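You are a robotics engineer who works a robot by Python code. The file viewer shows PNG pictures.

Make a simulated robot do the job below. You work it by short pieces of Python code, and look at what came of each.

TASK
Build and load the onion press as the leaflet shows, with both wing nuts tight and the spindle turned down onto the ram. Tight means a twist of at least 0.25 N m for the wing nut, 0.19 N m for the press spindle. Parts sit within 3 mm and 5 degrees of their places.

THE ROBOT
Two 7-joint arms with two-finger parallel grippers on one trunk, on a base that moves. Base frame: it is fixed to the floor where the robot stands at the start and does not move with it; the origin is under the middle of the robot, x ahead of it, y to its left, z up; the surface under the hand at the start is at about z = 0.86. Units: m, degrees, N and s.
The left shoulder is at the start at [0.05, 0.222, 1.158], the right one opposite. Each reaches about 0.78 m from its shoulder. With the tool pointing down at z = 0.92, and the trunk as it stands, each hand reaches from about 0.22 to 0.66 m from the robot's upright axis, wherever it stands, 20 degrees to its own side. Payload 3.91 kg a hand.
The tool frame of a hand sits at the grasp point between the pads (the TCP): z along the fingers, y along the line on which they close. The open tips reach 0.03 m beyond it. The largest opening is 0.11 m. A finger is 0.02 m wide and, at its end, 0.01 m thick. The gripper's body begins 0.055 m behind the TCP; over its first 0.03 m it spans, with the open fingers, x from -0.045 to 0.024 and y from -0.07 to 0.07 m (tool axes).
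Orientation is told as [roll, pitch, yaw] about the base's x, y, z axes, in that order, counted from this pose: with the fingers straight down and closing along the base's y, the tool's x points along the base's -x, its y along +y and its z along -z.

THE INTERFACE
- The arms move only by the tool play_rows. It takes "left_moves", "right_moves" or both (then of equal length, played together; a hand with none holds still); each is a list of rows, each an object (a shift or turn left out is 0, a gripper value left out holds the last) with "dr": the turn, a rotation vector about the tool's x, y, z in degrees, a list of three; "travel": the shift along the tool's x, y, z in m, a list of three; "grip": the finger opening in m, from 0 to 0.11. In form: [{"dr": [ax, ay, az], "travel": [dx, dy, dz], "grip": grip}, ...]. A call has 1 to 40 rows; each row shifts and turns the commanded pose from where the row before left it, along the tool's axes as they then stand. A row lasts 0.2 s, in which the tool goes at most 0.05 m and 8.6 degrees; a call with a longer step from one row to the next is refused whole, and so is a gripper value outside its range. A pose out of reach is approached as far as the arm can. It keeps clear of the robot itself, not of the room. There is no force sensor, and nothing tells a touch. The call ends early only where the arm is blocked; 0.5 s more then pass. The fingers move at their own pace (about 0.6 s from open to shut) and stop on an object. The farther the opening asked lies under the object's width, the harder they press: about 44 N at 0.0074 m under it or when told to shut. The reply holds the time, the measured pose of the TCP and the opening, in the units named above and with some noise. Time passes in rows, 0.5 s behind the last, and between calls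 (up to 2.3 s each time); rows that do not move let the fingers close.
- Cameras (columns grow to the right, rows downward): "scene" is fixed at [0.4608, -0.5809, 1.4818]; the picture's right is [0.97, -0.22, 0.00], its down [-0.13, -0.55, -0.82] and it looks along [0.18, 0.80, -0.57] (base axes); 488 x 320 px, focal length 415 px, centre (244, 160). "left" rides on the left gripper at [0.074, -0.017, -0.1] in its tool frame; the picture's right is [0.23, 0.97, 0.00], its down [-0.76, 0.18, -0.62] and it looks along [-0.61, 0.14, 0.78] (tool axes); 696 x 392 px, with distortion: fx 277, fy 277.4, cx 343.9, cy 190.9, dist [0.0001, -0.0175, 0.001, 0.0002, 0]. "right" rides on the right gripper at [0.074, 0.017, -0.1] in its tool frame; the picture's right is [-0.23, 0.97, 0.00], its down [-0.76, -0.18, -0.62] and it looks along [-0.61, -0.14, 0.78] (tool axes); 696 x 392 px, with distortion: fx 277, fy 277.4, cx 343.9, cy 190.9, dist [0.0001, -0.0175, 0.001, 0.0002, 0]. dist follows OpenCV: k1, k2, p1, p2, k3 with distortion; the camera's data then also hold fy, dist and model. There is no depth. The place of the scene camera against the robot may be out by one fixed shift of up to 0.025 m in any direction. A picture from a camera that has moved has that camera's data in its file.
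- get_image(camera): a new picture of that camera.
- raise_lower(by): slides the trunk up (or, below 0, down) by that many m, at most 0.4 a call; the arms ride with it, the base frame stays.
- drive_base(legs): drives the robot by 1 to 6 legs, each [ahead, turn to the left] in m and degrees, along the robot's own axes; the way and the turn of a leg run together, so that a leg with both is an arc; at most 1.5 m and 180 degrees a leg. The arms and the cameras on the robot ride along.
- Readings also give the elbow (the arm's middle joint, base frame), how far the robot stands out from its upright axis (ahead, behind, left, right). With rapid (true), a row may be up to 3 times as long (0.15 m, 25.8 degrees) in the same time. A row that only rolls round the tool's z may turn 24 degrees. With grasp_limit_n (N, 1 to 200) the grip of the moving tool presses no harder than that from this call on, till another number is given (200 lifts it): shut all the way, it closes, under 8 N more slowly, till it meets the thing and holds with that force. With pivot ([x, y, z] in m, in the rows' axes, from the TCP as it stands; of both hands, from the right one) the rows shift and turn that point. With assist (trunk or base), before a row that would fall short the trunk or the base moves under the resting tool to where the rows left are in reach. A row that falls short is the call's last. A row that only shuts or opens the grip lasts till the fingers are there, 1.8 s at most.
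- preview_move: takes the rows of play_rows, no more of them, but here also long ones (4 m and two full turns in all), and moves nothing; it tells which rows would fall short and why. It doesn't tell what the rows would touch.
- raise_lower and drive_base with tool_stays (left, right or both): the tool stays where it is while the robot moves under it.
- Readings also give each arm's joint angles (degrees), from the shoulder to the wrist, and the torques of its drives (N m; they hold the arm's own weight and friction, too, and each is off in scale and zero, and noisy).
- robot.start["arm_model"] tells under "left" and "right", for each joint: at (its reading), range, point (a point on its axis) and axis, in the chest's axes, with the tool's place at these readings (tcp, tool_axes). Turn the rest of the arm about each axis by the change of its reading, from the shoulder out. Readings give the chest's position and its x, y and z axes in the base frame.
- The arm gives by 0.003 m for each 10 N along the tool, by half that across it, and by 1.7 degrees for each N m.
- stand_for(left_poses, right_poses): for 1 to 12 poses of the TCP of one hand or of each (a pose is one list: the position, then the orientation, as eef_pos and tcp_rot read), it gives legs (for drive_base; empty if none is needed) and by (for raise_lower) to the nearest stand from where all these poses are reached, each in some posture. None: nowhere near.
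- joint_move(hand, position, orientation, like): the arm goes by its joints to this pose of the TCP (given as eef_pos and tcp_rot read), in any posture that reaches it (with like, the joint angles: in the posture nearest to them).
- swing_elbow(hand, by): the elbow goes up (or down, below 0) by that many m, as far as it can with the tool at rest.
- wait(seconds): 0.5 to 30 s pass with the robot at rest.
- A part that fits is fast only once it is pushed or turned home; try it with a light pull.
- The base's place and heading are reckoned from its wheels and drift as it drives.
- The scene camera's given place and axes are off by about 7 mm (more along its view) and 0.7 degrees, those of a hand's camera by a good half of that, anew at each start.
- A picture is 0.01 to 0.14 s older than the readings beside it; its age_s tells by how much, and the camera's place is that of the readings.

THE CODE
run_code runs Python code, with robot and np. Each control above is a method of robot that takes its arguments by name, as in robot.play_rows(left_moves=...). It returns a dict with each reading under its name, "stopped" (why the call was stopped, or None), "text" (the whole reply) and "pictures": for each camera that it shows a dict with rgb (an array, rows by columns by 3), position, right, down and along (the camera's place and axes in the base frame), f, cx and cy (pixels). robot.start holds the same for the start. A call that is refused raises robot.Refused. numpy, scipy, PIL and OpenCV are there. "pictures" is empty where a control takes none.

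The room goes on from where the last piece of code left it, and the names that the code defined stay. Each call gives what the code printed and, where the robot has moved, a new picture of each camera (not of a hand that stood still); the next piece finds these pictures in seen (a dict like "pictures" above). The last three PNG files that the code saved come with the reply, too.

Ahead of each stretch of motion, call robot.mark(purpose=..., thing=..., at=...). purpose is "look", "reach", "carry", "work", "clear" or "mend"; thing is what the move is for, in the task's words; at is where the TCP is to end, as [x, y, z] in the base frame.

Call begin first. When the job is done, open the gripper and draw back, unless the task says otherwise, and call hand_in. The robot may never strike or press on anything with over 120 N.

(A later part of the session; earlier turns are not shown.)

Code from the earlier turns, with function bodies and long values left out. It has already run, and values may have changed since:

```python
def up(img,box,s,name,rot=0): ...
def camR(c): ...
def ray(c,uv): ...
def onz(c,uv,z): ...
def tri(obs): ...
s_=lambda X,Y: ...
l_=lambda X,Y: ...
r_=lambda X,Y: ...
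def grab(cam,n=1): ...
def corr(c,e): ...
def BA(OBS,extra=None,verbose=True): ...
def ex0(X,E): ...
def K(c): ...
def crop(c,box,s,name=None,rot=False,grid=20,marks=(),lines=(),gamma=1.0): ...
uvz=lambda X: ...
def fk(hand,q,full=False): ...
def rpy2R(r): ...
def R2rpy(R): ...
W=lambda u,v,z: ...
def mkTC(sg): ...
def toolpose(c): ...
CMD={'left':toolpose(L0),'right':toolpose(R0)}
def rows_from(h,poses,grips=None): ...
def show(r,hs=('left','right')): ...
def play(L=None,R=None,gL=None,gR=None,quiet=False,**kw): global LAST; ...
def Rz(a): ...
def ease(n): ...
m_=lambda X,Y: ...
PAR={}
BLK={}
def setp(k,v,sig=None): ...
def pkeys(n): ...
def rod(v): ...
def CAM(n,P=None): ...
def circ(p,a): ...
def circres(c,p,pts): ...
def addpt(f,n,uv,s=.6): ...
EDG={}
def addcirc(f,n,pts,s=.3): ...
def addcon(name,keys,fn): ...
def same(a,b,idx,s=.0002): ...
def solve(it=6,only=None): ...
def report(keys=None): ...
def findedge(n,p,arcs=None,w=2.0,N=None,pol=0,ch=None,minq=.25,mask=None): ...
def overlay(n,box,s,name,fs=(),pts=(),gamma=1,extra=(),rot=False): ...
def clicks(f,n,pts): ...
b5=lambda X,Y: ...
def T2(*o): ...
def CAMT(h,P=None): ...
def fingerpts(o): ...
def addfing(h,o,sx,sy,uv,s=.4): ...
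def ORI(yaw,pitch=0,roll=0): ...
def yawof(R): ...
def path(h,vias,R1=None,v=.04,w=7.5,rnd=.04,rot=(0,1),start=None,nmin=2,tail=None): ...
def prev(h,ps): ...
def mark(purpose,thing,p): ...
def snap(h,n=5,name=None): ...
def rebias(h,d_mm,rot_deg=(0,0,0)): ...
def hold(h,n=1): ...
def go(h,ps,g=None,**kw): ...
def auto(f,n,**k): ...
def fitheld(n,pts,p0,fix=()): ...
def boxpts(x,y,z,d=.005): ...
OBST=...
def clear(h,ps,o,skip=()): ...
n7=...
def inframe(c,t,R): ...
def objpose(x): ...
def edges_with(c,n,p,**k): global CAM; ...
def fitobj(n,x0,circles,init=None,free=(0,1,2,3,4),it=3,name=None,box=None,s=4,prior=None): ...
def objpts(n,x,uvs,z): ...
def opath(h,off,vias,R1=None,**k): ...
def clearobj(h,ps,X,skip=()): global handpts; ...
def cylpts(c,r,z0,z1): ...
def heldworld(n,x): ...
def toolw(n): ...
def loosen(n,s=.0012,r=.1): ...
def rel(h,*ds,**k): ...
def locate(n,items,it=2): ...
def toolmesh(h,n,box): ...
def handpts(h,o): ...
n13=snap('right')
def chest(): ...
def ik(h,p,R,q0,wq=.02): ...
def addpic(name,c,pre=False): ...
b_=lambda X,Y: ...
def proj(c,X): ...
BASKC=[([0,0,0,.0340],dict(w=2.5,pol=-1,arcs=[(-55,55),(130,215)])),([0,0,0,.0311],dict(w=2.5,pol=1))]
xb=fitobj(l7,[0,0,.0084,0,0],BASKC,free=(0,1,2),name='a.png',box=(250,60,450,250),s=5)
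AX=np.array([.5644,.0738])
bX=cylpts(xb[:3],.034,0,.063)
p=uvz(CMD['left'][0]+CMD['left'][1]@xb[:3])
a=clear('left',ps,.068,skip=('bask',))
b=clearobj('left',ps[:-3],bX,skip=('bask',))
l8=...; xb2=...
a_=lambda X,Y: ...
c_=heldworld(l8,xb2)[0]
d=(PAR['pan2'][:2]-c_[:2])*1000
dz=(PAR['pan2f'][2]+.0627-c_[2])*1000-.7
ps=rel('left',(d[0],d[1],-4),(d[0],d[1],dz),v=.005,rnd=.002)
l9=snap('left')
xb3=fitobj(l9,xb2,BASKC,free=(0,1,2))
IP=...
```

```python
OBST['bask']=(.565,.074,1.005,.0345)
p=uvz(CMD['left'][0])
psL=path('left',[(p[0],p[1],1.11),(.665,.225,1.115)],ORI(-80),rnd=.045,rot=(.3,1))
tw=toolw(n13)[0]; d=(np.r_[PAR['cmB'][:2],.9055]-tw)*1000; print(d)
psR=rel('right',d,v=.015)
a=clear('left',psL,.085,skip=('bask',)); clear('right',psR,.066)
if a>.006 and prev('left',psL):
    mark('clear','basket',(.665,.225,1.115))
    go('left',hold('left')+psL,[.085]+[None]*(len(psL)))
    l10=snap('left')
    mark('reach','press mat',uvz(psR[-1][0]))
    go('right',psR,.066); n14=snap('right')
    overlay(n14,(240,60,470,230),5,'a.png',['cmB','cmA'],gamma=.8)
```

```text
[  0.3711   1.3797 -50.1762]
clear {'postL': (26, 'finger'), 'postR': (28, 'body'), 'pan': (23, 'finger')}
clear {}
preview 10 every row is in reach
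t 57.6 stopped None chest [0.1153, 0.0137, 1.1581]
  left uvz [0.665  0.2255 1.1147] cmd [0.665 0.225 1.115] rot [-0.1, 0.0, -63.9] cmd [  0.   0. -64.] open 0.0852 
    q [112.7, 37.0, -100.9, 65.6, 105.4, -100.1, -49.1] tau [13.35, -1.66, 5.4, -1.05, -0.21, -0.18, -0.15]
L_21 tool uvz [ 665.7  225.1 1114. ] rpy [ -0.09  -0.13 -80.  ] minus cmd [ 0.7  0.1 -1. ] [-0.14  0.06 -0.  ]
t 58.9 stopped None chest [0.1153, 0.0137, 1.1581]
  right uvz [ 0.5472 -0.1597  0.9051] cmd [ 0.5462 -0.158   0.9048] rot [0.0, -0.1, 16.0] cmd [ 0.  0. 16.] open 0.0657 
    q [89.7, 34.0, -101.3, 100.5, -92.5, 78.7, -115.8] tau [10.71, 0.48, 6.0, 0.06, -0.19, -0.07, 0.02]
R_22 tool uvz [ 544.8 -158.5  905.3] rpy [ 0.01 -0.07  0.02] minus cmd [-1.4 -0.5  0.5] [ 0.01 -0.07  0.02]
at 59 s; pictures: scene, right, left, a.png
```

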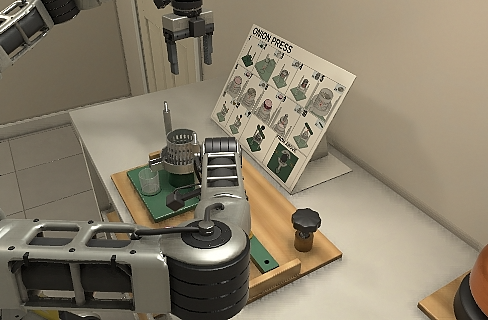

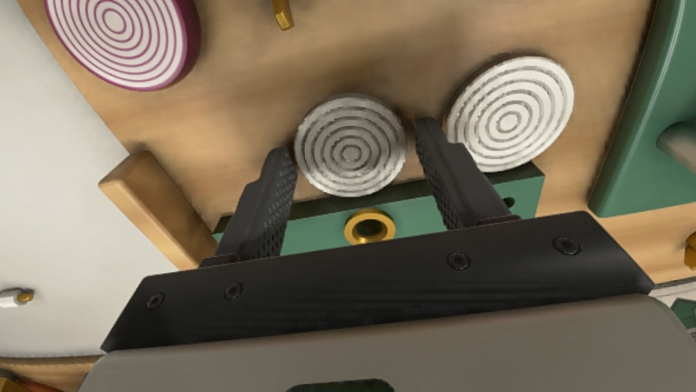

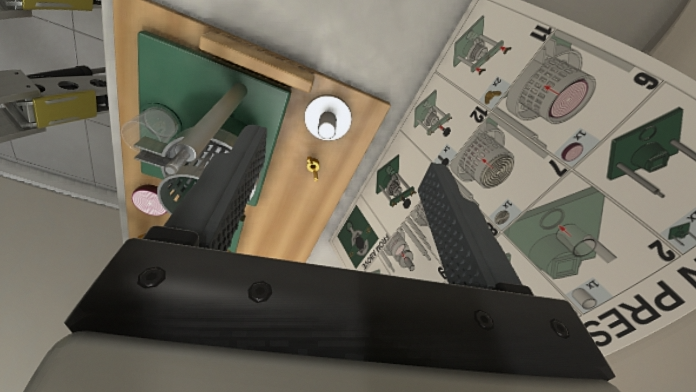

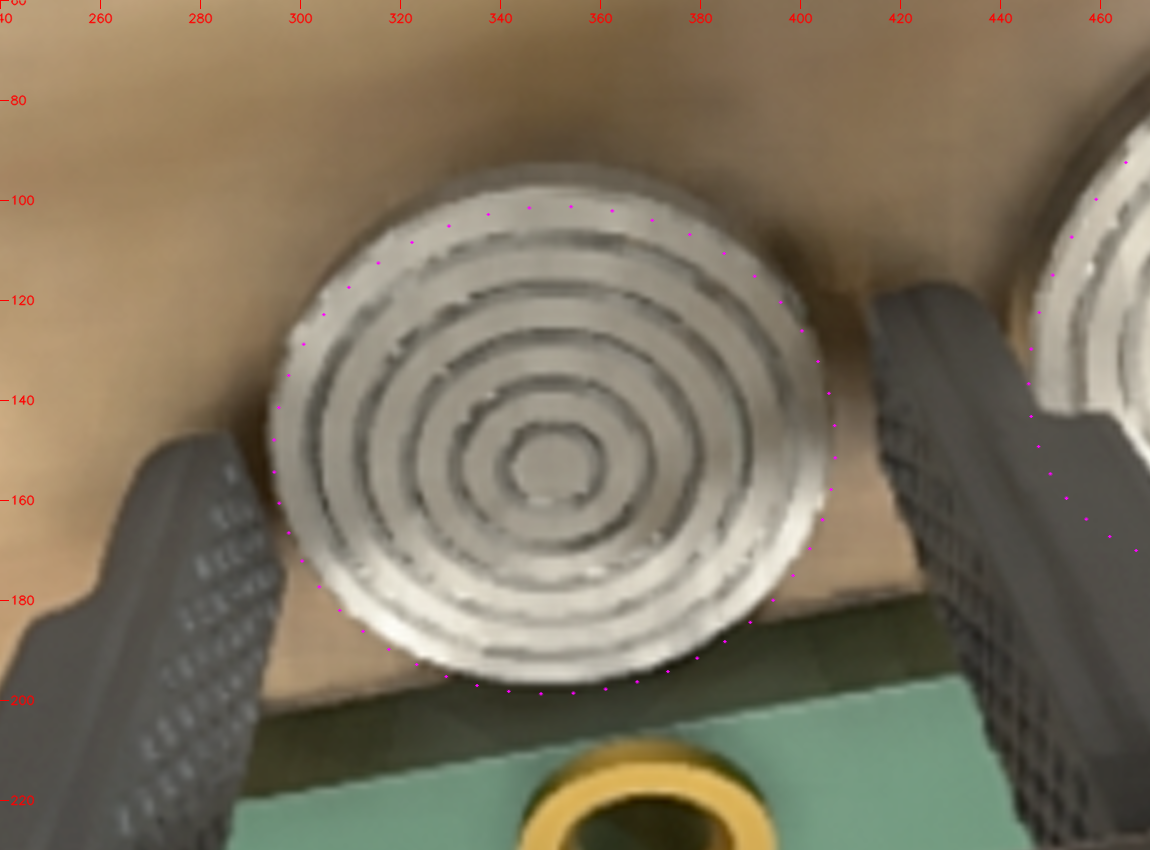

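```python
MATC=[([0,0,0,.0293],dict(w=4,pol=-1))]
xm=fitobj(n14,[.0015,0,.024,0,0],MATC,free=(0,1,2))
mark('reach','press mat',uvz(CMD['right'][0]))
go('right',hold('right'),0.0,grasp_limit_n=15)
n15=snap('right'); MATC=[([0,0,0,.0293],dict(w=2,pol=-1))]
xm=fitobj(n15,xm,MATC,free=(0,1,2),name='a.png',box=(260,70,440,220),s=6)
```

```text
in hand mm [ 0.57 -0.69 24.47] tilt deg [0. 0.] n [87] med 0.26
t 59.9 stopped None chest [0.1153, 0.0137, 1.1581]
  right uvz [ 0.5471 -0.1598  0.9052] cmd [ 0.5462 -0.158   0.9048] rot [0.1, -0.2, 16.0] cmd [ 0.  0. 16.] open 0.0583 
    q [89.7, 34.1, -101.3, 100.5, -92.5, 78.7, -115.8] tau [10.42, -0.21, 6.06, -0.62, -0.11, -0.02, 0.04]
R_23 tool uvz [ 544.8 -158.5  905.3] rpy [ 0.02 -0.09  0.01] minus cmd [-1.5 -0.5  0.5] [ 0.02 -0.09  0.01]
in hand mm [ 0.6   0.04 24.32] tilt deg [0. 0.] n [90] med 0.15
at 60 s; pictures: scene, right, a.png
```

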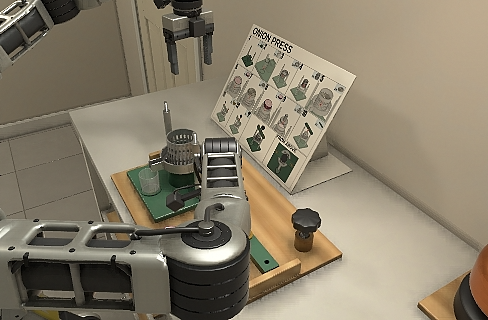

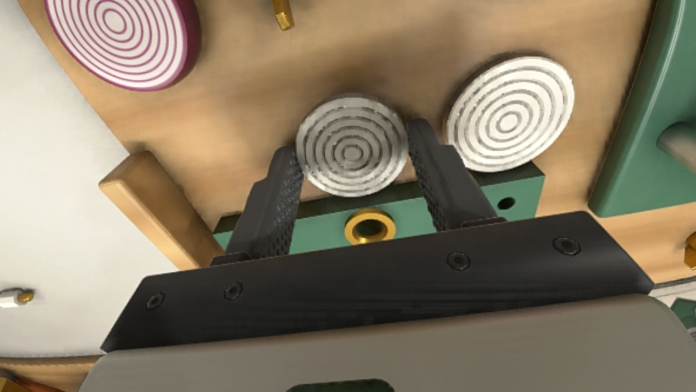

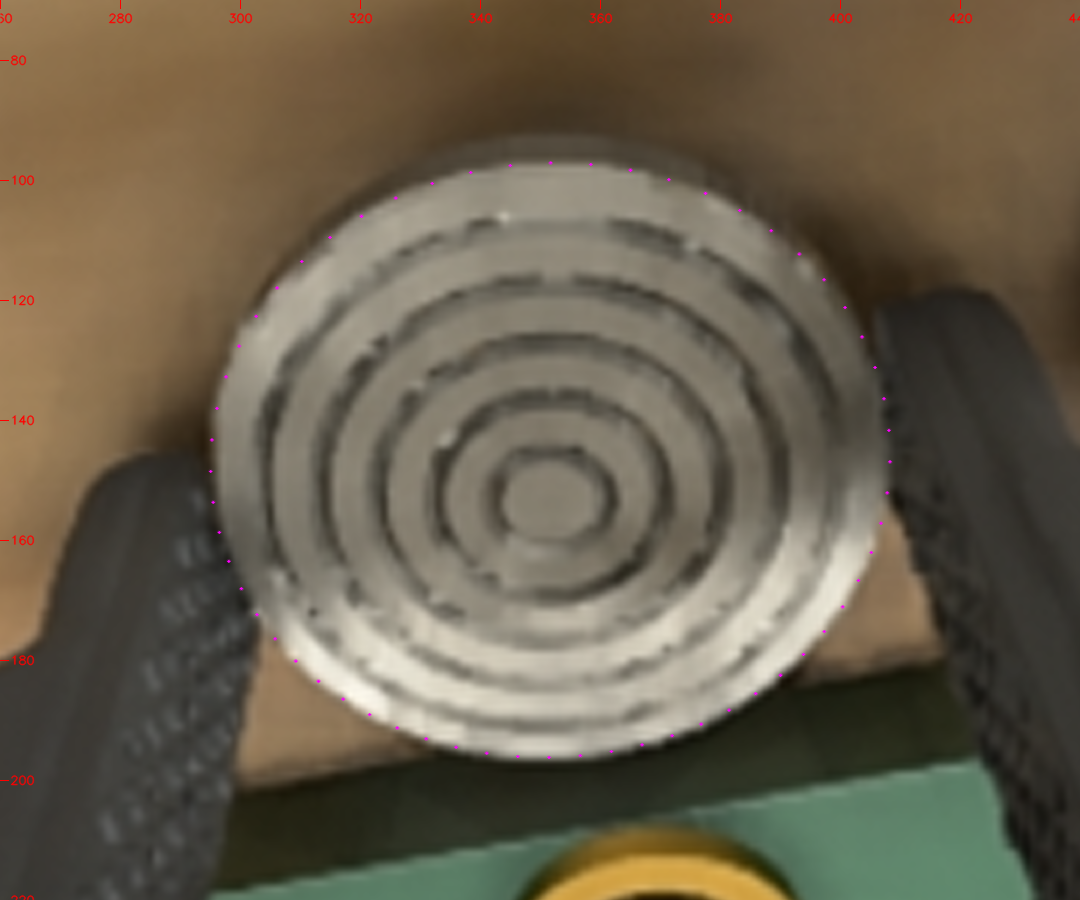

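```python
setp('b2',[.565,.074,1.005,.034]); setp('b2i',[.565,.074,1.005,.0311]); same('b2','b2i',[0,1,2]); same('b2','bask',[3]); same('b2i','baski',[3])
for it in range(2):
    auto('b2',l9,w=2.5,pol=-1,arcs=[(-55,55),(130,215)]); auto('b2i',l9,w=2.5,pol=1); solve(2)
report(['b2','b2i','pan2','p_'+l9])
rebias('right',(0,-.8,0))
def todrop(x,thick,yaw,lab,o):
    p=uvz(CMD['right'][0]+CMD['right'][1]@x[:3]); b=PAR['b2']; zt=b[2]+thick+.010
    ps=opath('right',x[:3],[(p[0],p[1],1.0),(.5*(p[0]+b[0]),-.06 if p[1]<-.11 else p[1]+.01,1.095),(b[0],b[1],1.095),(b[0],b[1],zt)],ORI(yaw),rnd=[.07,.05,.04],rot=(.3,.8))
    a=clear('right',ps,o); c=clearobj('right',ps,cylpts(x[:3],.03,0,thick))
    return ps,min(a,c)
ps,m=todrop(xm,.007,0,'press mat',.059)
if m>.006 and prev('right',ps):
    mark('carry','press mat',uvz(ps[-1][0])-[0,0,.01]); go('right',ps); n16=snap('right')
    xm2=fitobj(n16,xm,MATC,free=(0,1,2)); print(heldworld(n16,xm2)[0])
    overlay(n16,(250,20,450,220),5,'a.png',['b2','b2i','pan2'])
```

```text
b2 [ 565.4   73.8 1004.7   33.9] sd [0.4 0.4 1.7 0.2] L_20:0.39
b2i [ 565.4   73.8 1004.7   31.3] sd [0.4 0.4 1.7 0.2] L_20:0.13
pan2 [564.6  73.6 961.1  50.9] sd [0.3 0.2 1.5 0.1] L_16:0.24 R_12:0.26 L_19:0.23 L_20:0.19
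p_L_20 [-0.7  0.   0.8] [ 0.03  0.03 -0.03] sd [0.3 0.4 0.4] [0.07 0.07 0.07]
clear {'postL': (22, 'finger'), 'postR': (23, 'finger'), 'bask': (11, 'finger')}
clear {'postL': (39, 'held'), 'postR': (26, 'held'), 'bask': (10, 'held')}
preview 15 every row is in reach
t 63.3 stopped None chest [0.115, 0.0145, 1.159]
  right uvz [0.5668 0.075  1.0448] cmd [0.566  0.0737 1.046 ] rot [0.0, -0.2, 16.0] cmd [ 0.  0. 16.] open 0.0576 
    q [102.7, -9.8, -92.6, 61.0, -76.9, 91.8, -111.9] tau [10.9, 1.74, 5.25, -1.15, -0.24, 0.02, 0.04]
R_24 tool uvz [ 567.1   75.4 1045.7] rpy [-0.   -0.22  0.03] minus cmd [ 1.2  1.7 -0.3] [-0.   -0.22  0.03]
in hand mm [-1.   -0.5  26.18] tilt deg [0. 0.] n [81] med 0.24
[0.5682 0.0749 1.0195]
at 63 s; pictures: scene, right, a.png
```

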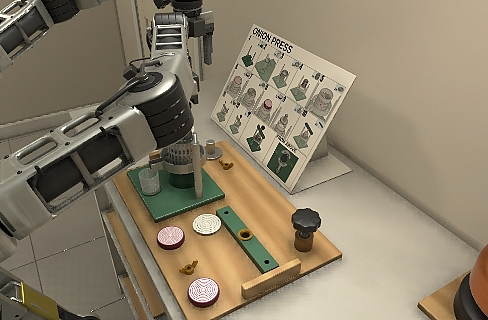

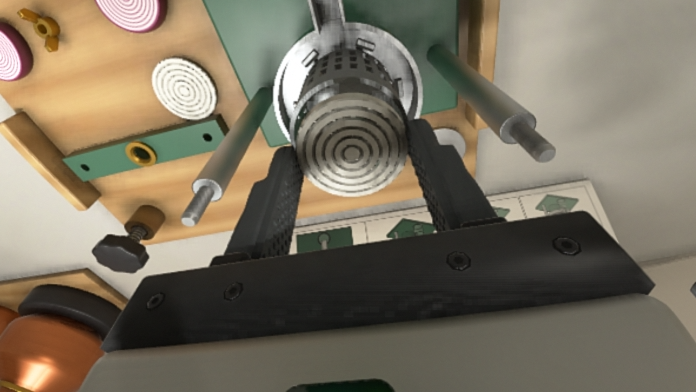

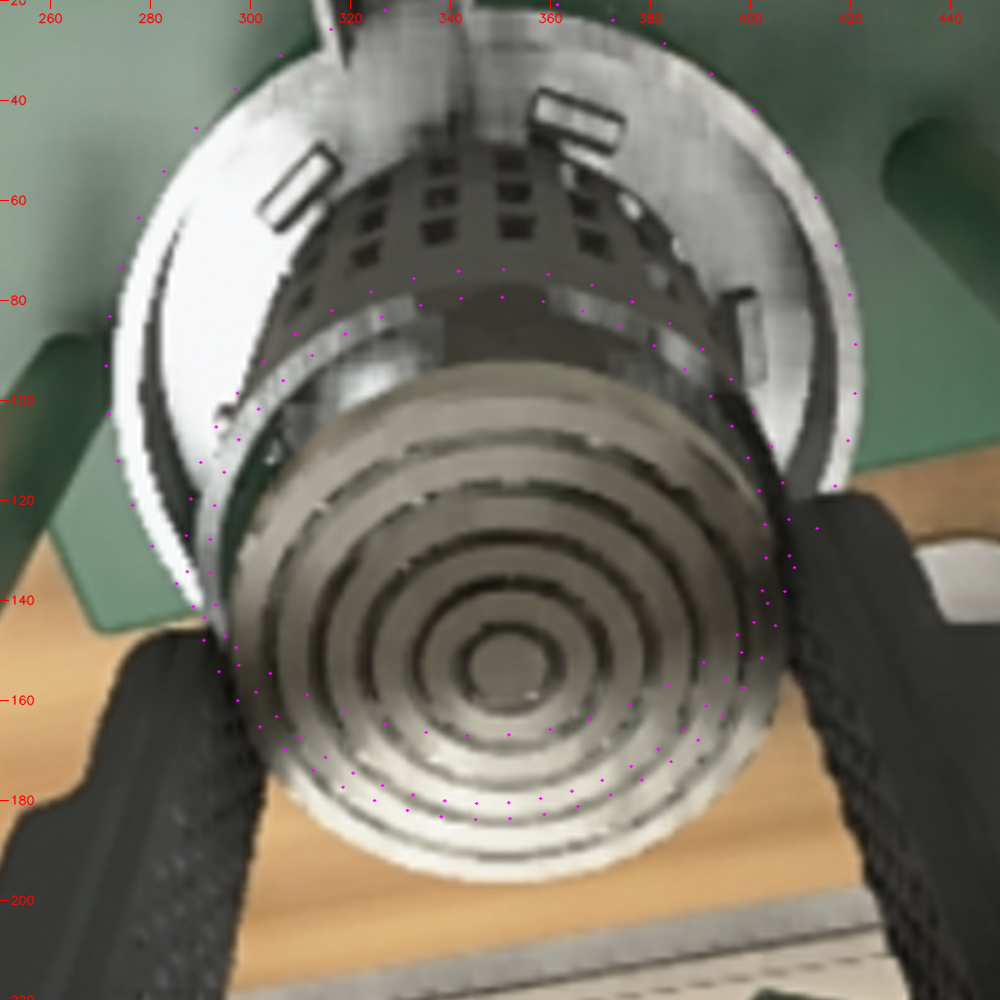

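```python
setp('tipR',list(PAR['postR'])+[.0029]); same('tipR','postR',[0,1,2],.0001); same('tipR','tipL',[3])
loosen(n16,.0012)
for it in range(3):
    w=(4,2.5,1.5)[it]
    auto('pan2',n16,w=w,pol=-1,arcs=[(-100,-25),(5,100)]); solve(3,only={'p_'+n16})
auto('pan2i',n16,w=1.5,pol=1,arcs=[(-100,-65),(65,100)]); auto('pan2f',n16,w=1.5,pol=-1,arcs=[(-100,-65),(65,100)]); solve(3,only={'p_'+n16})
report(['p_'+n16])
overlay(n16,(160,150,260,240),8,'a.png',['tipR','shR'])
overlay(n16,(480,90,580,180),8,'b.png',['tipL','shL'])
xm2=fitobj(n16,xm,[([0,0,0,.0293],dict(w=1.5,arcs=[(-75,-20),(20,60),(125,235)]))],name='c.png',box=(260,70,440,220),s=6,prior=[.002,.001,.001,.02,.05])
```

```text
p_R_24 [-1.1 -0.8 -0.5] [0.02 0.03 0.03] sd [0.3 0.4 0.2] [0.1  0.09 0.1 ]
in hand mm [ 0.65 -0.06 24.32] tilt deg [ 0.17 -0.23] n [42] med 0.12
at 63 s; pictures: a.png, b.png, c.png
```

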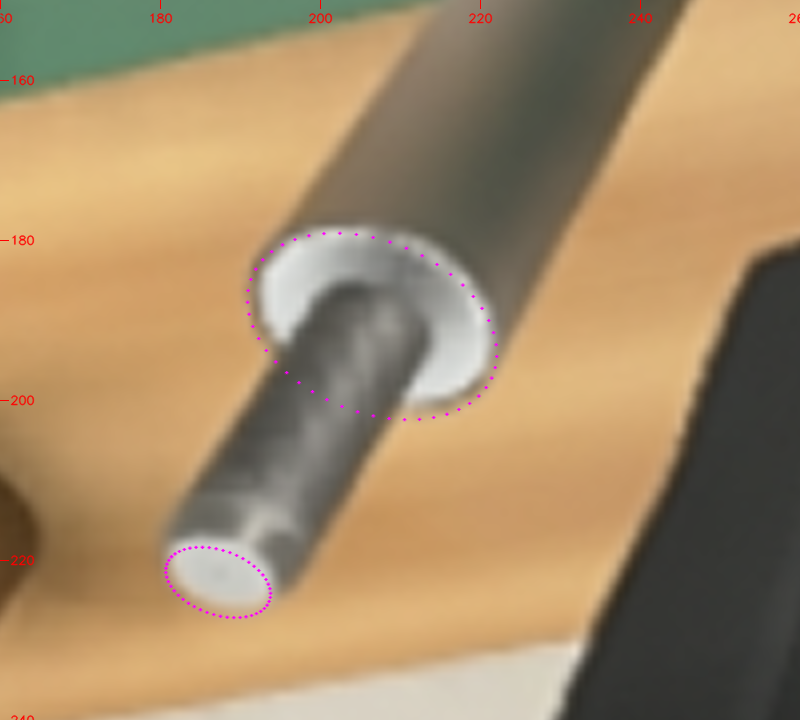

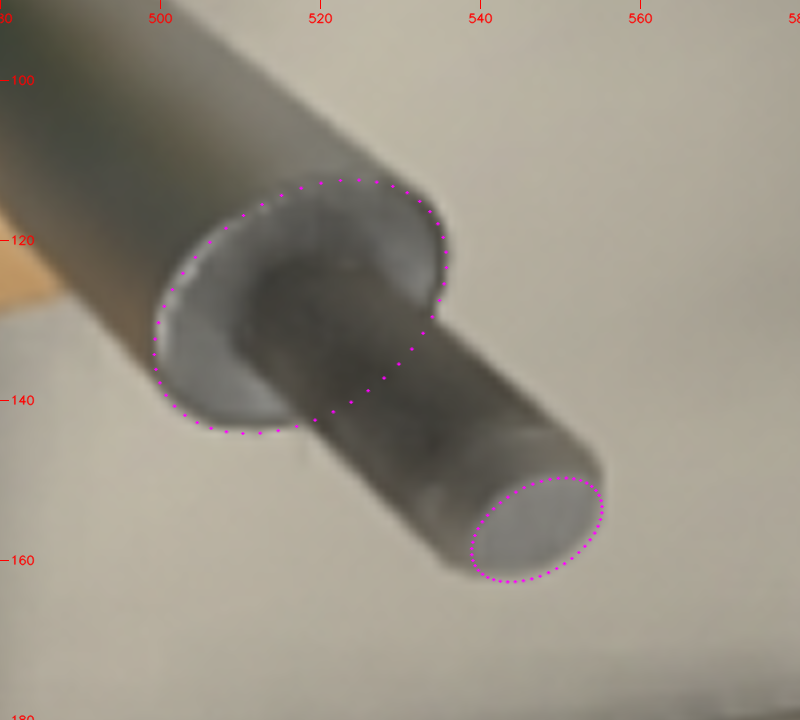

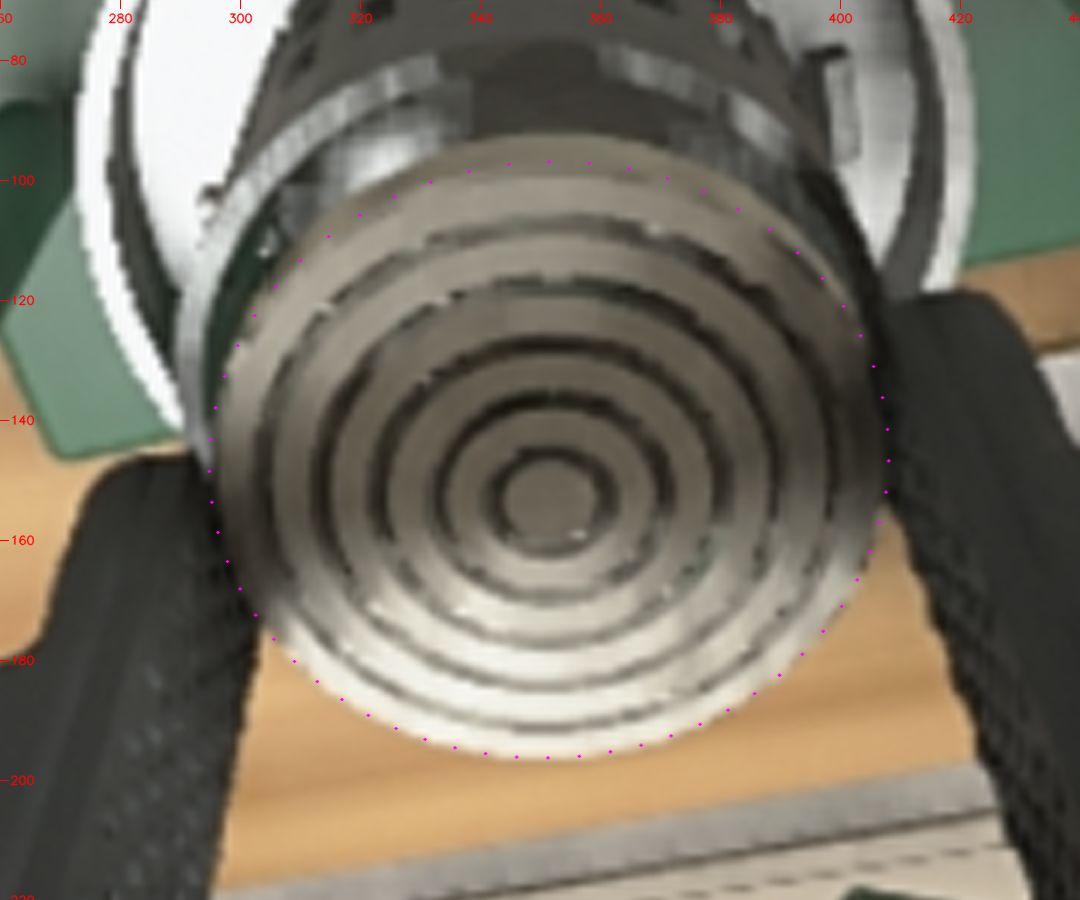

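```python
auto('tipR',n16,w=2,pol=-1); auto('tipL',n16,w=2,arcs=[(-70,70),(150,210)])
auto('b2i',n16,w=1.8,pol=1,arcs=[(-85,-20)]); auto('b2',n16,w=1.8,pol=-1,arcs=[(-50,-18),(12,40)])
solve(3); report(['m_right','p_'+n16,'b2','b2i','pan2','tipL','tipR'])
c_=heldworld(n16,xm)[0]; print(c_)
d=(PAR['b2i'][:2]-c_[:2])*1000; dz=(PAR['b2'][2]+.0300+.0012-toolw(n16)[0][2])*1000; print(d,dz)
go('right',rel('right',(d[0],d[1],-3),(d[0],d[1],dz),v=.005,rnd=.002))
n17=snap('right'); loosen(n17,.0012)
IB=[('pan2',dict(w=3,pol=-1,arcs=[(-100,-25),(5,100)])),('tipR',dict(w=3,pol=-1)),('tipL',dict(w=2.5,arcs=[(-70,70),(150,210)]))]
locate(n17,IB,3); print(heldworld(n17,xm)[0],toolw(n17)[0])
overlay(n17,(250,20,450,220),5,'a.png',['b2','b2i','pan2'])
```

```text
m_right [-4.8  1.3 -0.3] [-0.02  0.32 -0.21] sd [0.2 0.9 1.2] [0.06 0.06 0.05]
p_R_24 [-1.  -0.5 -0.7] [ 0.05 -0.01  0.01] sd [0.4 0.3 0.3] [0.08 0.09 0.07]
b2 [ 565.6   73.6 1004.5   34. ] sd [0.3 0.3 1.6 0.1] L_20:0.38 R_24:0.10
b2i [ 565.6   73.6 1004.5   31.4] sd [0.3 0.3 1.6 0.1] L_20:0.14 R_24:0.26
pan2 [564.7  73.5 961.3  50.9] sd [0.3 0.2 1.5 0.1] L_16:0.22 R_12:0.28 L_19:0.23 L_20:0.19 R_24:0.24
tipL [ 563.9  151.8 1054.8    2.9] sd [0.3 0.3 1.5 0. ] L_19:0.15 R_5:0.11 R_24:0.13
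tipR [ 565.    -4.3 1054.5    2.9] sd [0.3 0.3 1.5 0.1] R_24:0.14
[0.5655 0.0747 1.0215]
[ 0.1219 -1.1439] -10.147280852123242
t 64.4 stopped None chest [0.115, 0.0145, 1.159]
  right uvz [0.5677 0.0729 1.0358] cmd [0.5661 0.0726 1.0359] rot [0.0, -0.2, 16.0] cmd [ 0.  0. 16.] open 0.0576 
    q [101.7, -9.3, -93.3, 62.0, -77.5, 90.9, -111.6] tau [10.6, 2.16, 5.47, -1.03, -0.18, -0.1, 0.05]
R_25 tool uvz [ 567.    73.9 1036.2] rpy [ 0.06 -0.21  0.09] minus cmd [0.9 1.3 0.3] [ 0.06 -0.21  0.09]
p_R_25 [-1.2 -0.5 -0.2] [ 0.04 -0.03 -0.03] sd [0.3 0.1 0.1] [0.06 0.09 0.03]
[0.5656 0.0729 1.0117] [0.5661 0.0728 1.036 ]
at 64 s; pictures: scene, right, a.png
```

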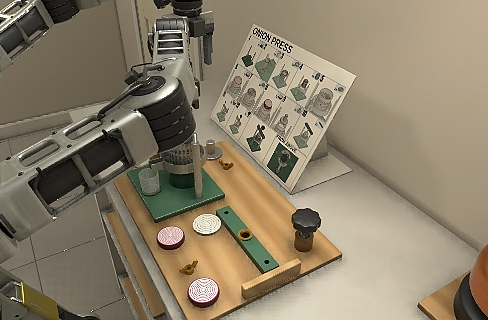

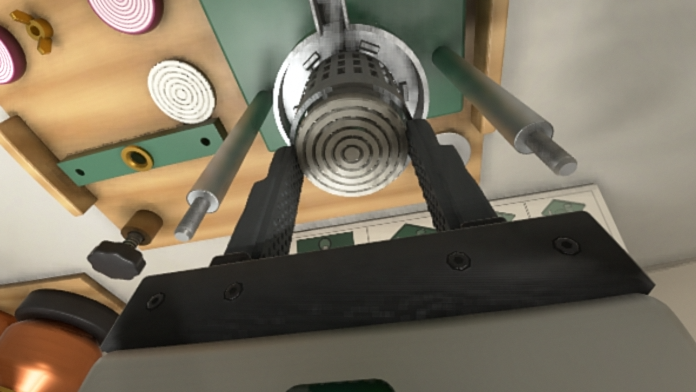

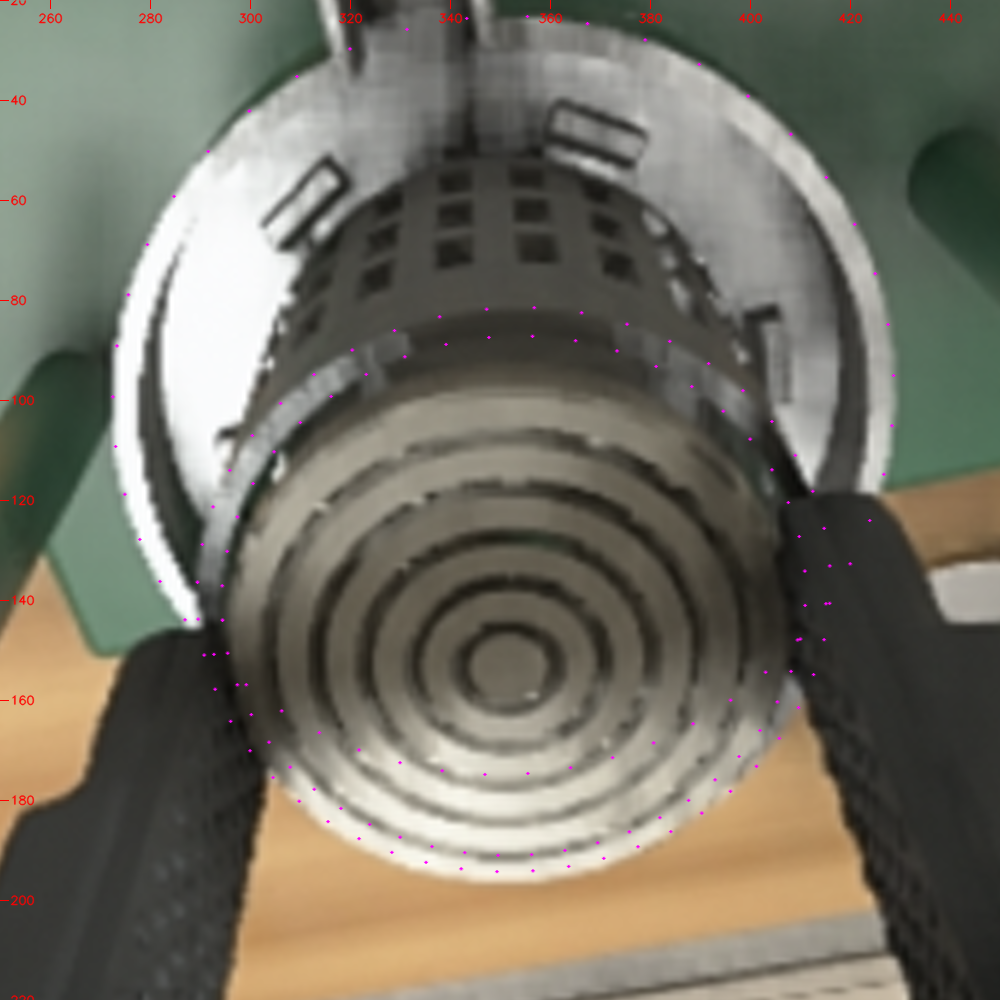

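```python
mark('clear','press mat',uvz(CMD['right'][0]))
go('right',hold('right'),.07); n18=snap('right')
overlay(n18,(250,20,450,220),5,'a.png',['b2i',[.5656,.0736,.9495,.0293]],gamma=.8)
```

```text
t 65.0 stopped None chest [0.115, 0.0145, 1.159]
  right uvz [0.5677 0.0729 1.0356] cmd [0.5661 0.0726 1.0359] rot [0.0, -0.2, 16.0] cmd [ 0.  0. 16.] open 0.0696 
    q [101.7, -9.2, -93.3, 62.0, -77.5, 90.8, -111.5] tau [11.51, 1.32, 5.75, -1.6, -0.09, 0.04, -0.04]
R_26 tool uvz [ 566.8   73.8 1036. ] rpy [ 0.06 -0.21  0.08] minus cmd [0.7 1.2 0.1] [ 0.06 -0.21  0.08]
at 65 s; pictures: scene, right, a.png
```

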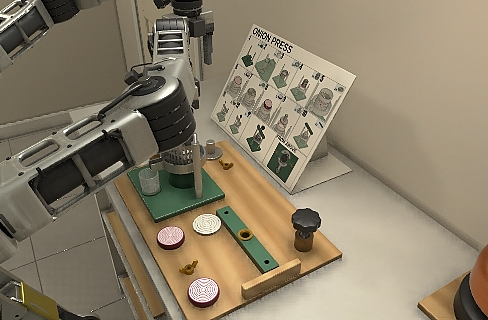

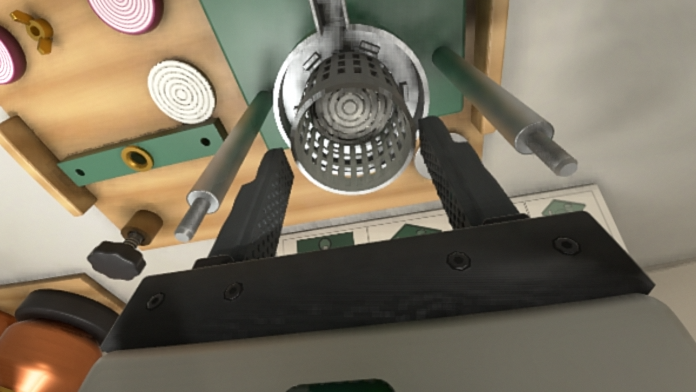

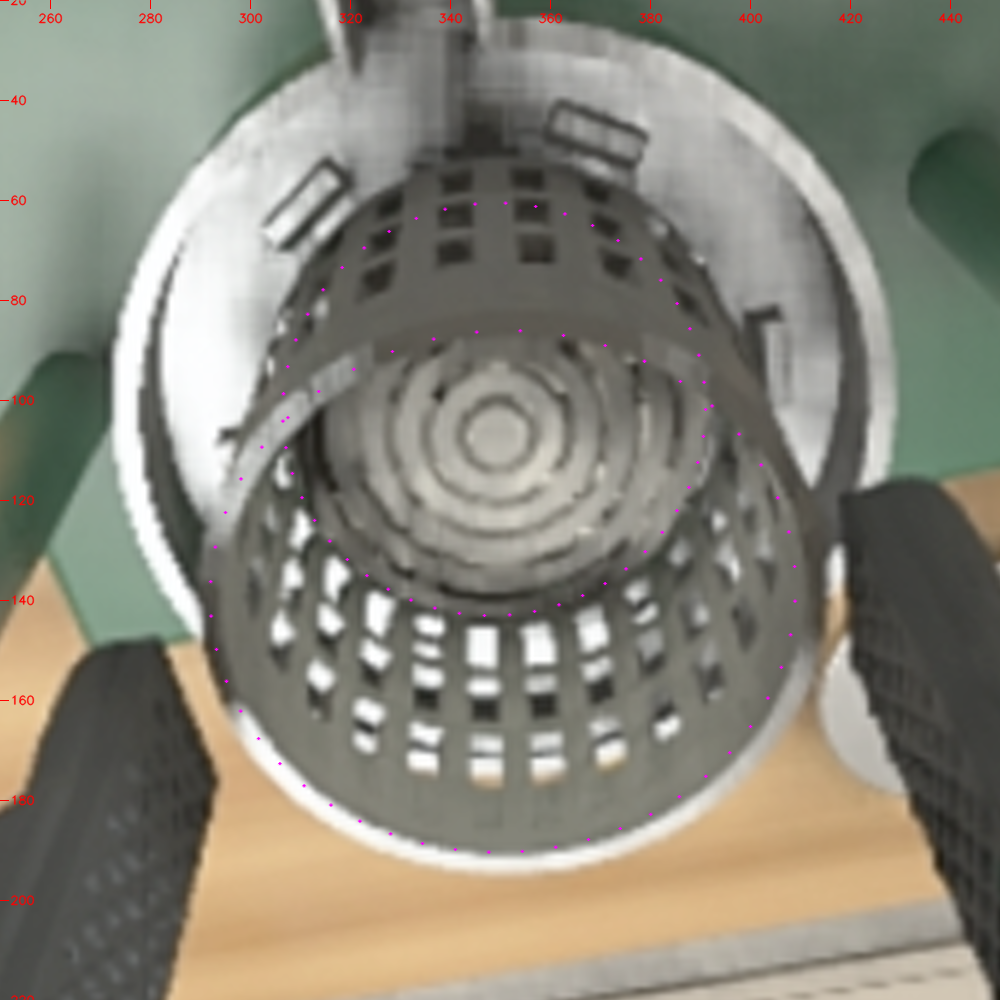

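```python
OBST['spout']=(.50,.0735,.962,.018)
locate(n18,IB,2); auto('b2i',n18,w=1.5,pol=1,arcs=[(120,240),(-75,-35)]); solve(2); report(['b2i'])
def todisc(c,z,yaw,o,lab,force,first=(.50,.06,1.065)):
    p=uvz(CMD['right'][0])
    ps=path('right',[(p[0]-.005,p[1],1.06),first,(c[0],c[1],1.02),(c[0],c[1],z)],ORI(yaw),rnd=[.02,.05,.07],rot=(.2,.7),tail=4.5)
    a=clear('right',ps,o,skip=('bask',))
    return ps,a
ps,a=todisc(PAR['onA'],.9075,0,.072,'onion slice',12)
if a>.006 and prev('right',ps):
    mark('reach','onion slice',uvz(ps[-1][0])); n=len(ps)
    go('right',ps+[ps[-1]]*2,[.074]*(n+1)+[0.0],grasp_limit_n=12); n19=snap('right')
    overlay(n19,(260,70,440,220),6,'a.png',['coA'],['onA'])
```

```text
p_R_26 [ 0.1 -0.9 -1.8] [-0.16 -0.21 -0.04] sd [0.2 0.1 0.1] [0.05 0.07 0.03]
b2i [ 565.6   73.8 1004.9   31.3] sd [0.3 0.3 1.6 0.1] L_20:0.16 R_24:0.27 R_26:0.32
clear {'postL': (17, 'finger'), 'postR': (14, 'finger')}
preview 12 every row is in reach
t 69.2 stopped None chest [0.1154, 0.0138, 1.1608]
  right uvz [ 0.4657 -0.0807  0.9061] cmd [ 0.4655 -0.0815  0.9075] rot [0.0, -0.2, 16.0] cmd [ 0.  0. 16.] open 0.0551 
    q [92.0, 24.1, -104.6, 113.2, -94.0, 76.6, -93.2] tau [9.42, 0.01, 5.7, 0.16, -0.15, -0.03, -0.02]
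R_27 tool uvz [466.1 -80.7 907.8] rpy [ 0.15 -0.17  0.02] minus cmd [0.6 0.8 0.3] [ 0.15 -0.17  0.02]
at 69 s; pictures: scene, right, a.png
```

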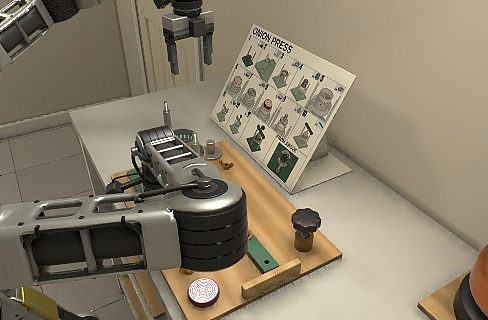

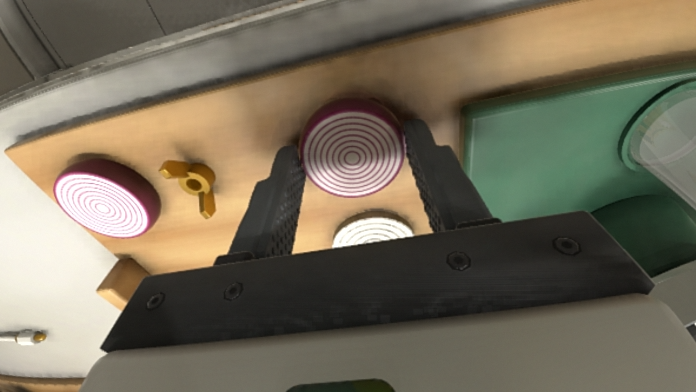

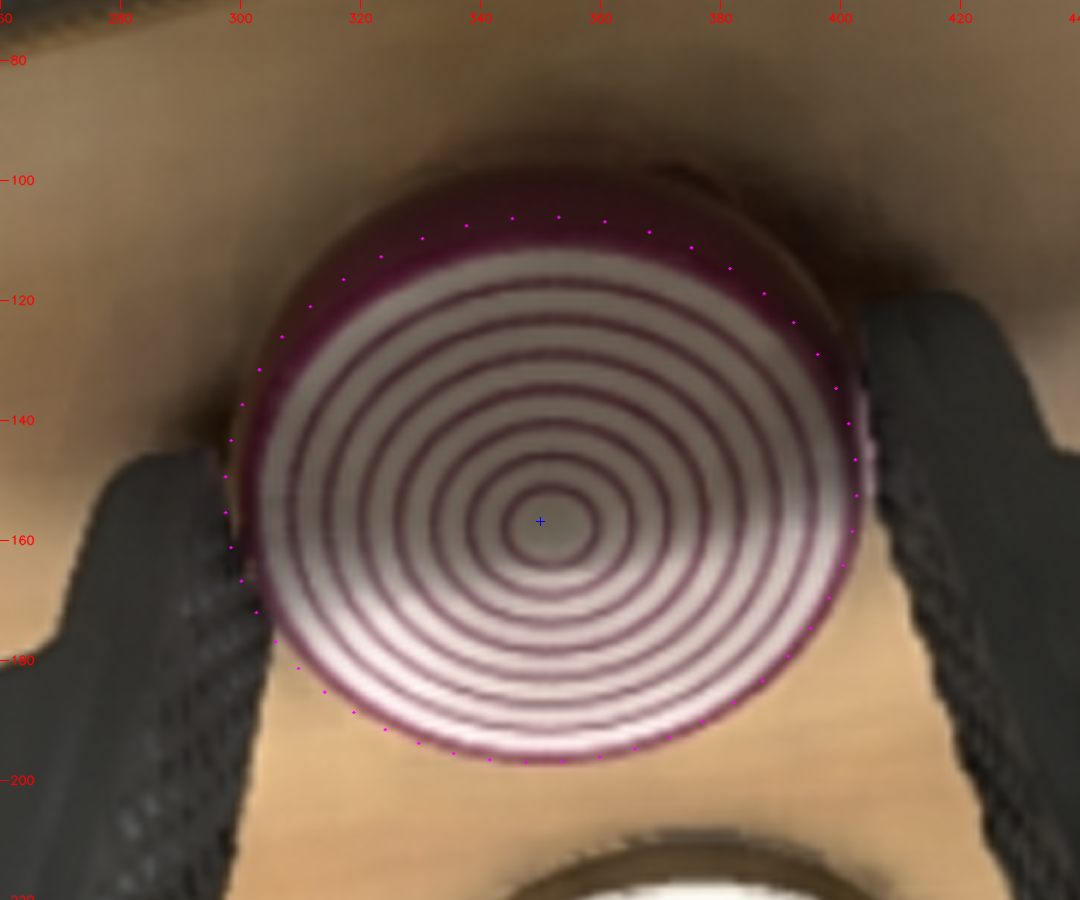

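```python
for k in [k for k in BLK if k[1]==n18]: BLK.pop(k); EDG.pop(k,None)
solve(2)
e=edges_with(inframe(CAMT('right'),*objpose(np.r_[0,0,.0205,0,0])),n19,np.array([0,0,0,.0252]),w=2.5,pol=-1,ch=[0,1,0])
hp=fitheld(n19,e,[0,0,.0205,.0252],fix=[2]); RON=hp[3]
ONC=[([0,0,0,RON],dict(w=2.5,pol=-1,ch=[0,1,0]))]
xo=fitobj(n19,[0,0,.0205,0,0],ONC,free=(0,1,2))
def todrop(x,thick,yaw,o,gap=.008):
    p=uvz(CMD['right'][0]+CMD['right'][1]@x[:3]); b=PAR['b2']; zt=b[2]+thick+gap
    if p[0]<.5: vias=[(p[0],p[1],1.0),(.495,b[1]-.015,1.055),(b[0],b[1],1.05),(b[0],b[1],zt)]; rnd=[.07,.04,.025]
    else: vias=[(p[0],p[1],1.095),(b[0],b[1],1.095),(b[0],b[1],zt)]; rnd=[.045,.04]
    ps=opath('right',x[:3],vias,ORI(yaw),rnd=rnd,rot=(.4,.8))
    a=clear('right',ps,o); c=clearobj('right',ps,cylpts(x[:3],.03,0,thick))
    return ps,min(a,c)
ps,m=todrop(xo,.014,0,.056)
if m>.005 and prev('right',ps):
    mark('carry','onion slice',uvz(ps[-1][0])-[0,0,.012]); go('right',ps); n20=snap('right'); loosen(n20,.0012)
    xo2=fitobj(n20,xo,ONC,prior=[.002,.001,.001,.02,.05])
    IB=[('pan2',dict(w=3.5,pol=-1,arcs=[(-100,-25),(5,100)])),('tipR',dict(w=4,pol=-1)),('b2i',dict(w=2.5,pol=1,arcs=[(-85,-30)]))]
    locate(n20,IB,3); print(heldworld(n20,xo2)[0],toolw(n20)[0])
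    overlay(n20,(160,10,580,250),3,'a.png',['b2','b2i','pan2','tipR','tipL'])
```

```text
held [-0.11 -0.09 20.5  24.81] rms 0.1
in hand mm [-0.08 -0.08 20.47] tilt deg [0. 0.] n [90] med 0.12
clear {'postL': (24, 'finger'), 'postR': (22, 'finger'), 'bask': (12, 'finger')}
clear {'postL': (40, 'held'), 'postR': (39, 'held'), 'bask': (8, 'held')}
preview 12 every row is in reach
t 71.9 stopped None chest [0.115, 0.013, 1.1579]
  right uvz [0.5658 0.0751 1.0462] cmd [0.5655 0.0737 1.047 ] rot [0.0, -0.1, 16.0] cmd [ 0.  0. 16.] open 0.0552 
    q [103.3, -9.8, -93.2, 60.9, -76.0, 91.6, -112.0] tau [11.81, 1.96, 5.12, -1.47, -0.17, -0.1, 0.01]
R_28 tool uvz [ 565.1   73.8 1046.5] rpy [ 0.01 -0.2   0.09] minus cmd [-0.5  0.1 -0.5] [ 0.01 -0.2   0.09]
in hand mm [-0.11 -0.09 20.47] tilt deg [-0.13  0.02] n [90] med 0.02
p_R_28 [ 0.9  0.3 -0.3] [ 0.05  0.05 -0.12] sd [0.3 0.2 0.1] [0.08 0.09 0.06]
[0.5654 0.0748 1.0263] [0.5652 0.0748 1.0468]
at 72 s; pictures: scene, right, a.png
```

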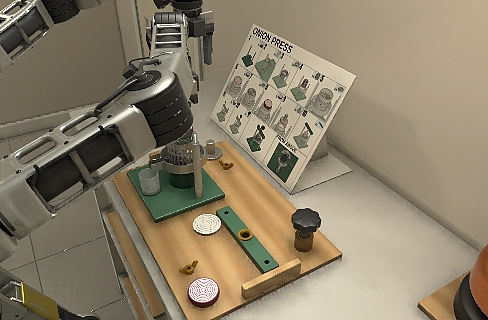

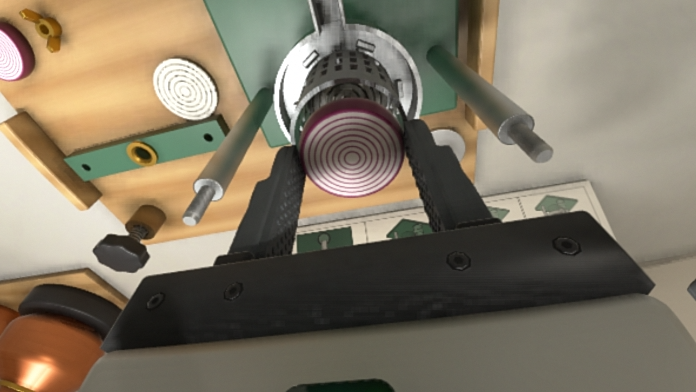

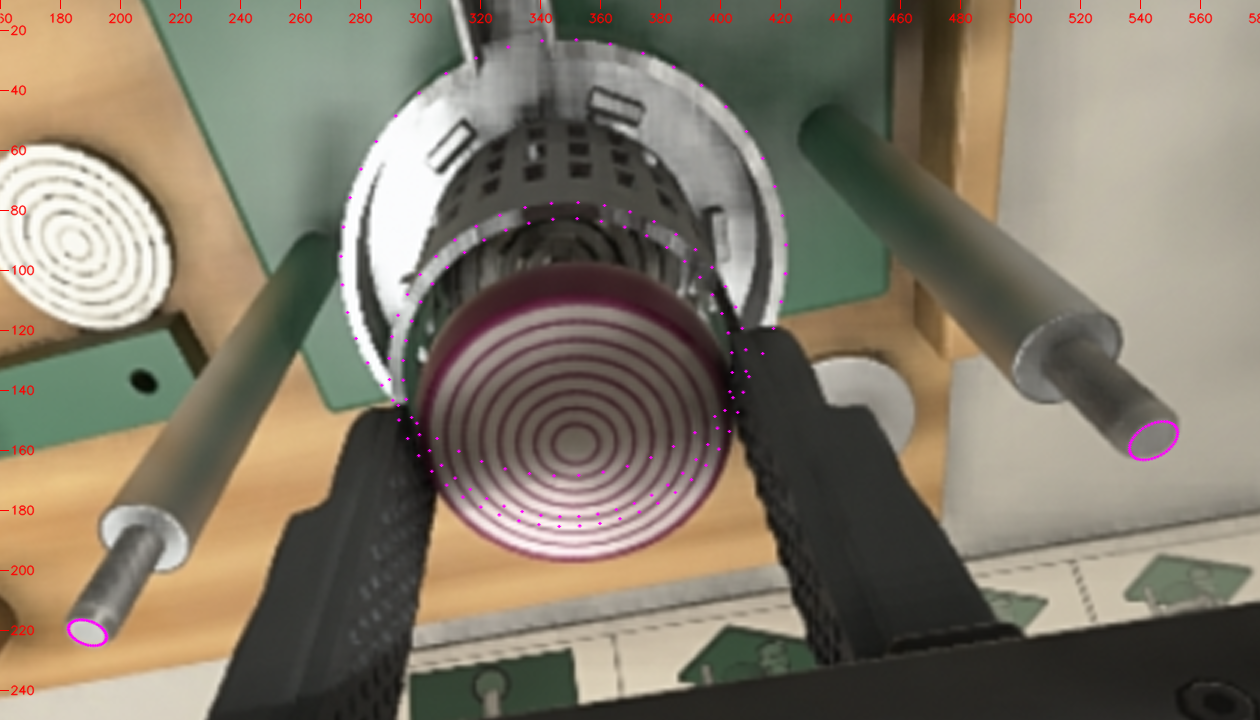

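```python
ps=rel('right',(-.3,-.6,-3),(-.3,-.6,-11),v=.005,rnd=.002)
go('right',ps+[ps[-1]]*2,[None]*(len(ps)+1)+[.07]); n21=snap('right'); loosen(n21,.0012)
IB2=[('pan2',dict(w=3,pol=-1,arcs=[(-100,-25),(5,60)])),('tipR',dict(w=4,pol=-1)),('b2i',dict(w=2.5,pol=1,arcs=[(125,235)]))]
locate(n21,IB2,3); print(toolw(n21)[0])
overlay(n21,(250,20,450,220),5,'a.png',['b2i',[.5656,.0736,.9635,RON]],[np.array([.5656,.0736,.9635])],gamma=.8)
```

```text
t 73.4 stopped None chest [0.115, 0.013, 1.1579]
  right uvz [0.5664 0.0736 1.0364] cmd [0.5652 0.0731 1.036 ] rot [0.0, -0.2, 16.0] cmd [ 0.  0. 16.] open 0.0699 
    q [102.2, -9.3, -93.9, 62.0, -76.8, 90.5, -111.6] tau [11.04, 1.0, 5.56, -2.01, -0.13, 0.03, 0.0]
R_29 tool uvz [ 564.5   73.2 1035.3] rpy [ 0.08 -0.08  0.08] minus cmd [-0.8  0.1 -0.7] [ 0.08 -0.08  0.08]
p_R_29 [0.3 1.1 0.4] [-0.03 -0.01  0.03] sd [0.3 0.3 0.1] [0.09 0.09 0.06]
[0.5656 0.0732 1.0357]
at 74 s; pictures: scene, right, a.png
```

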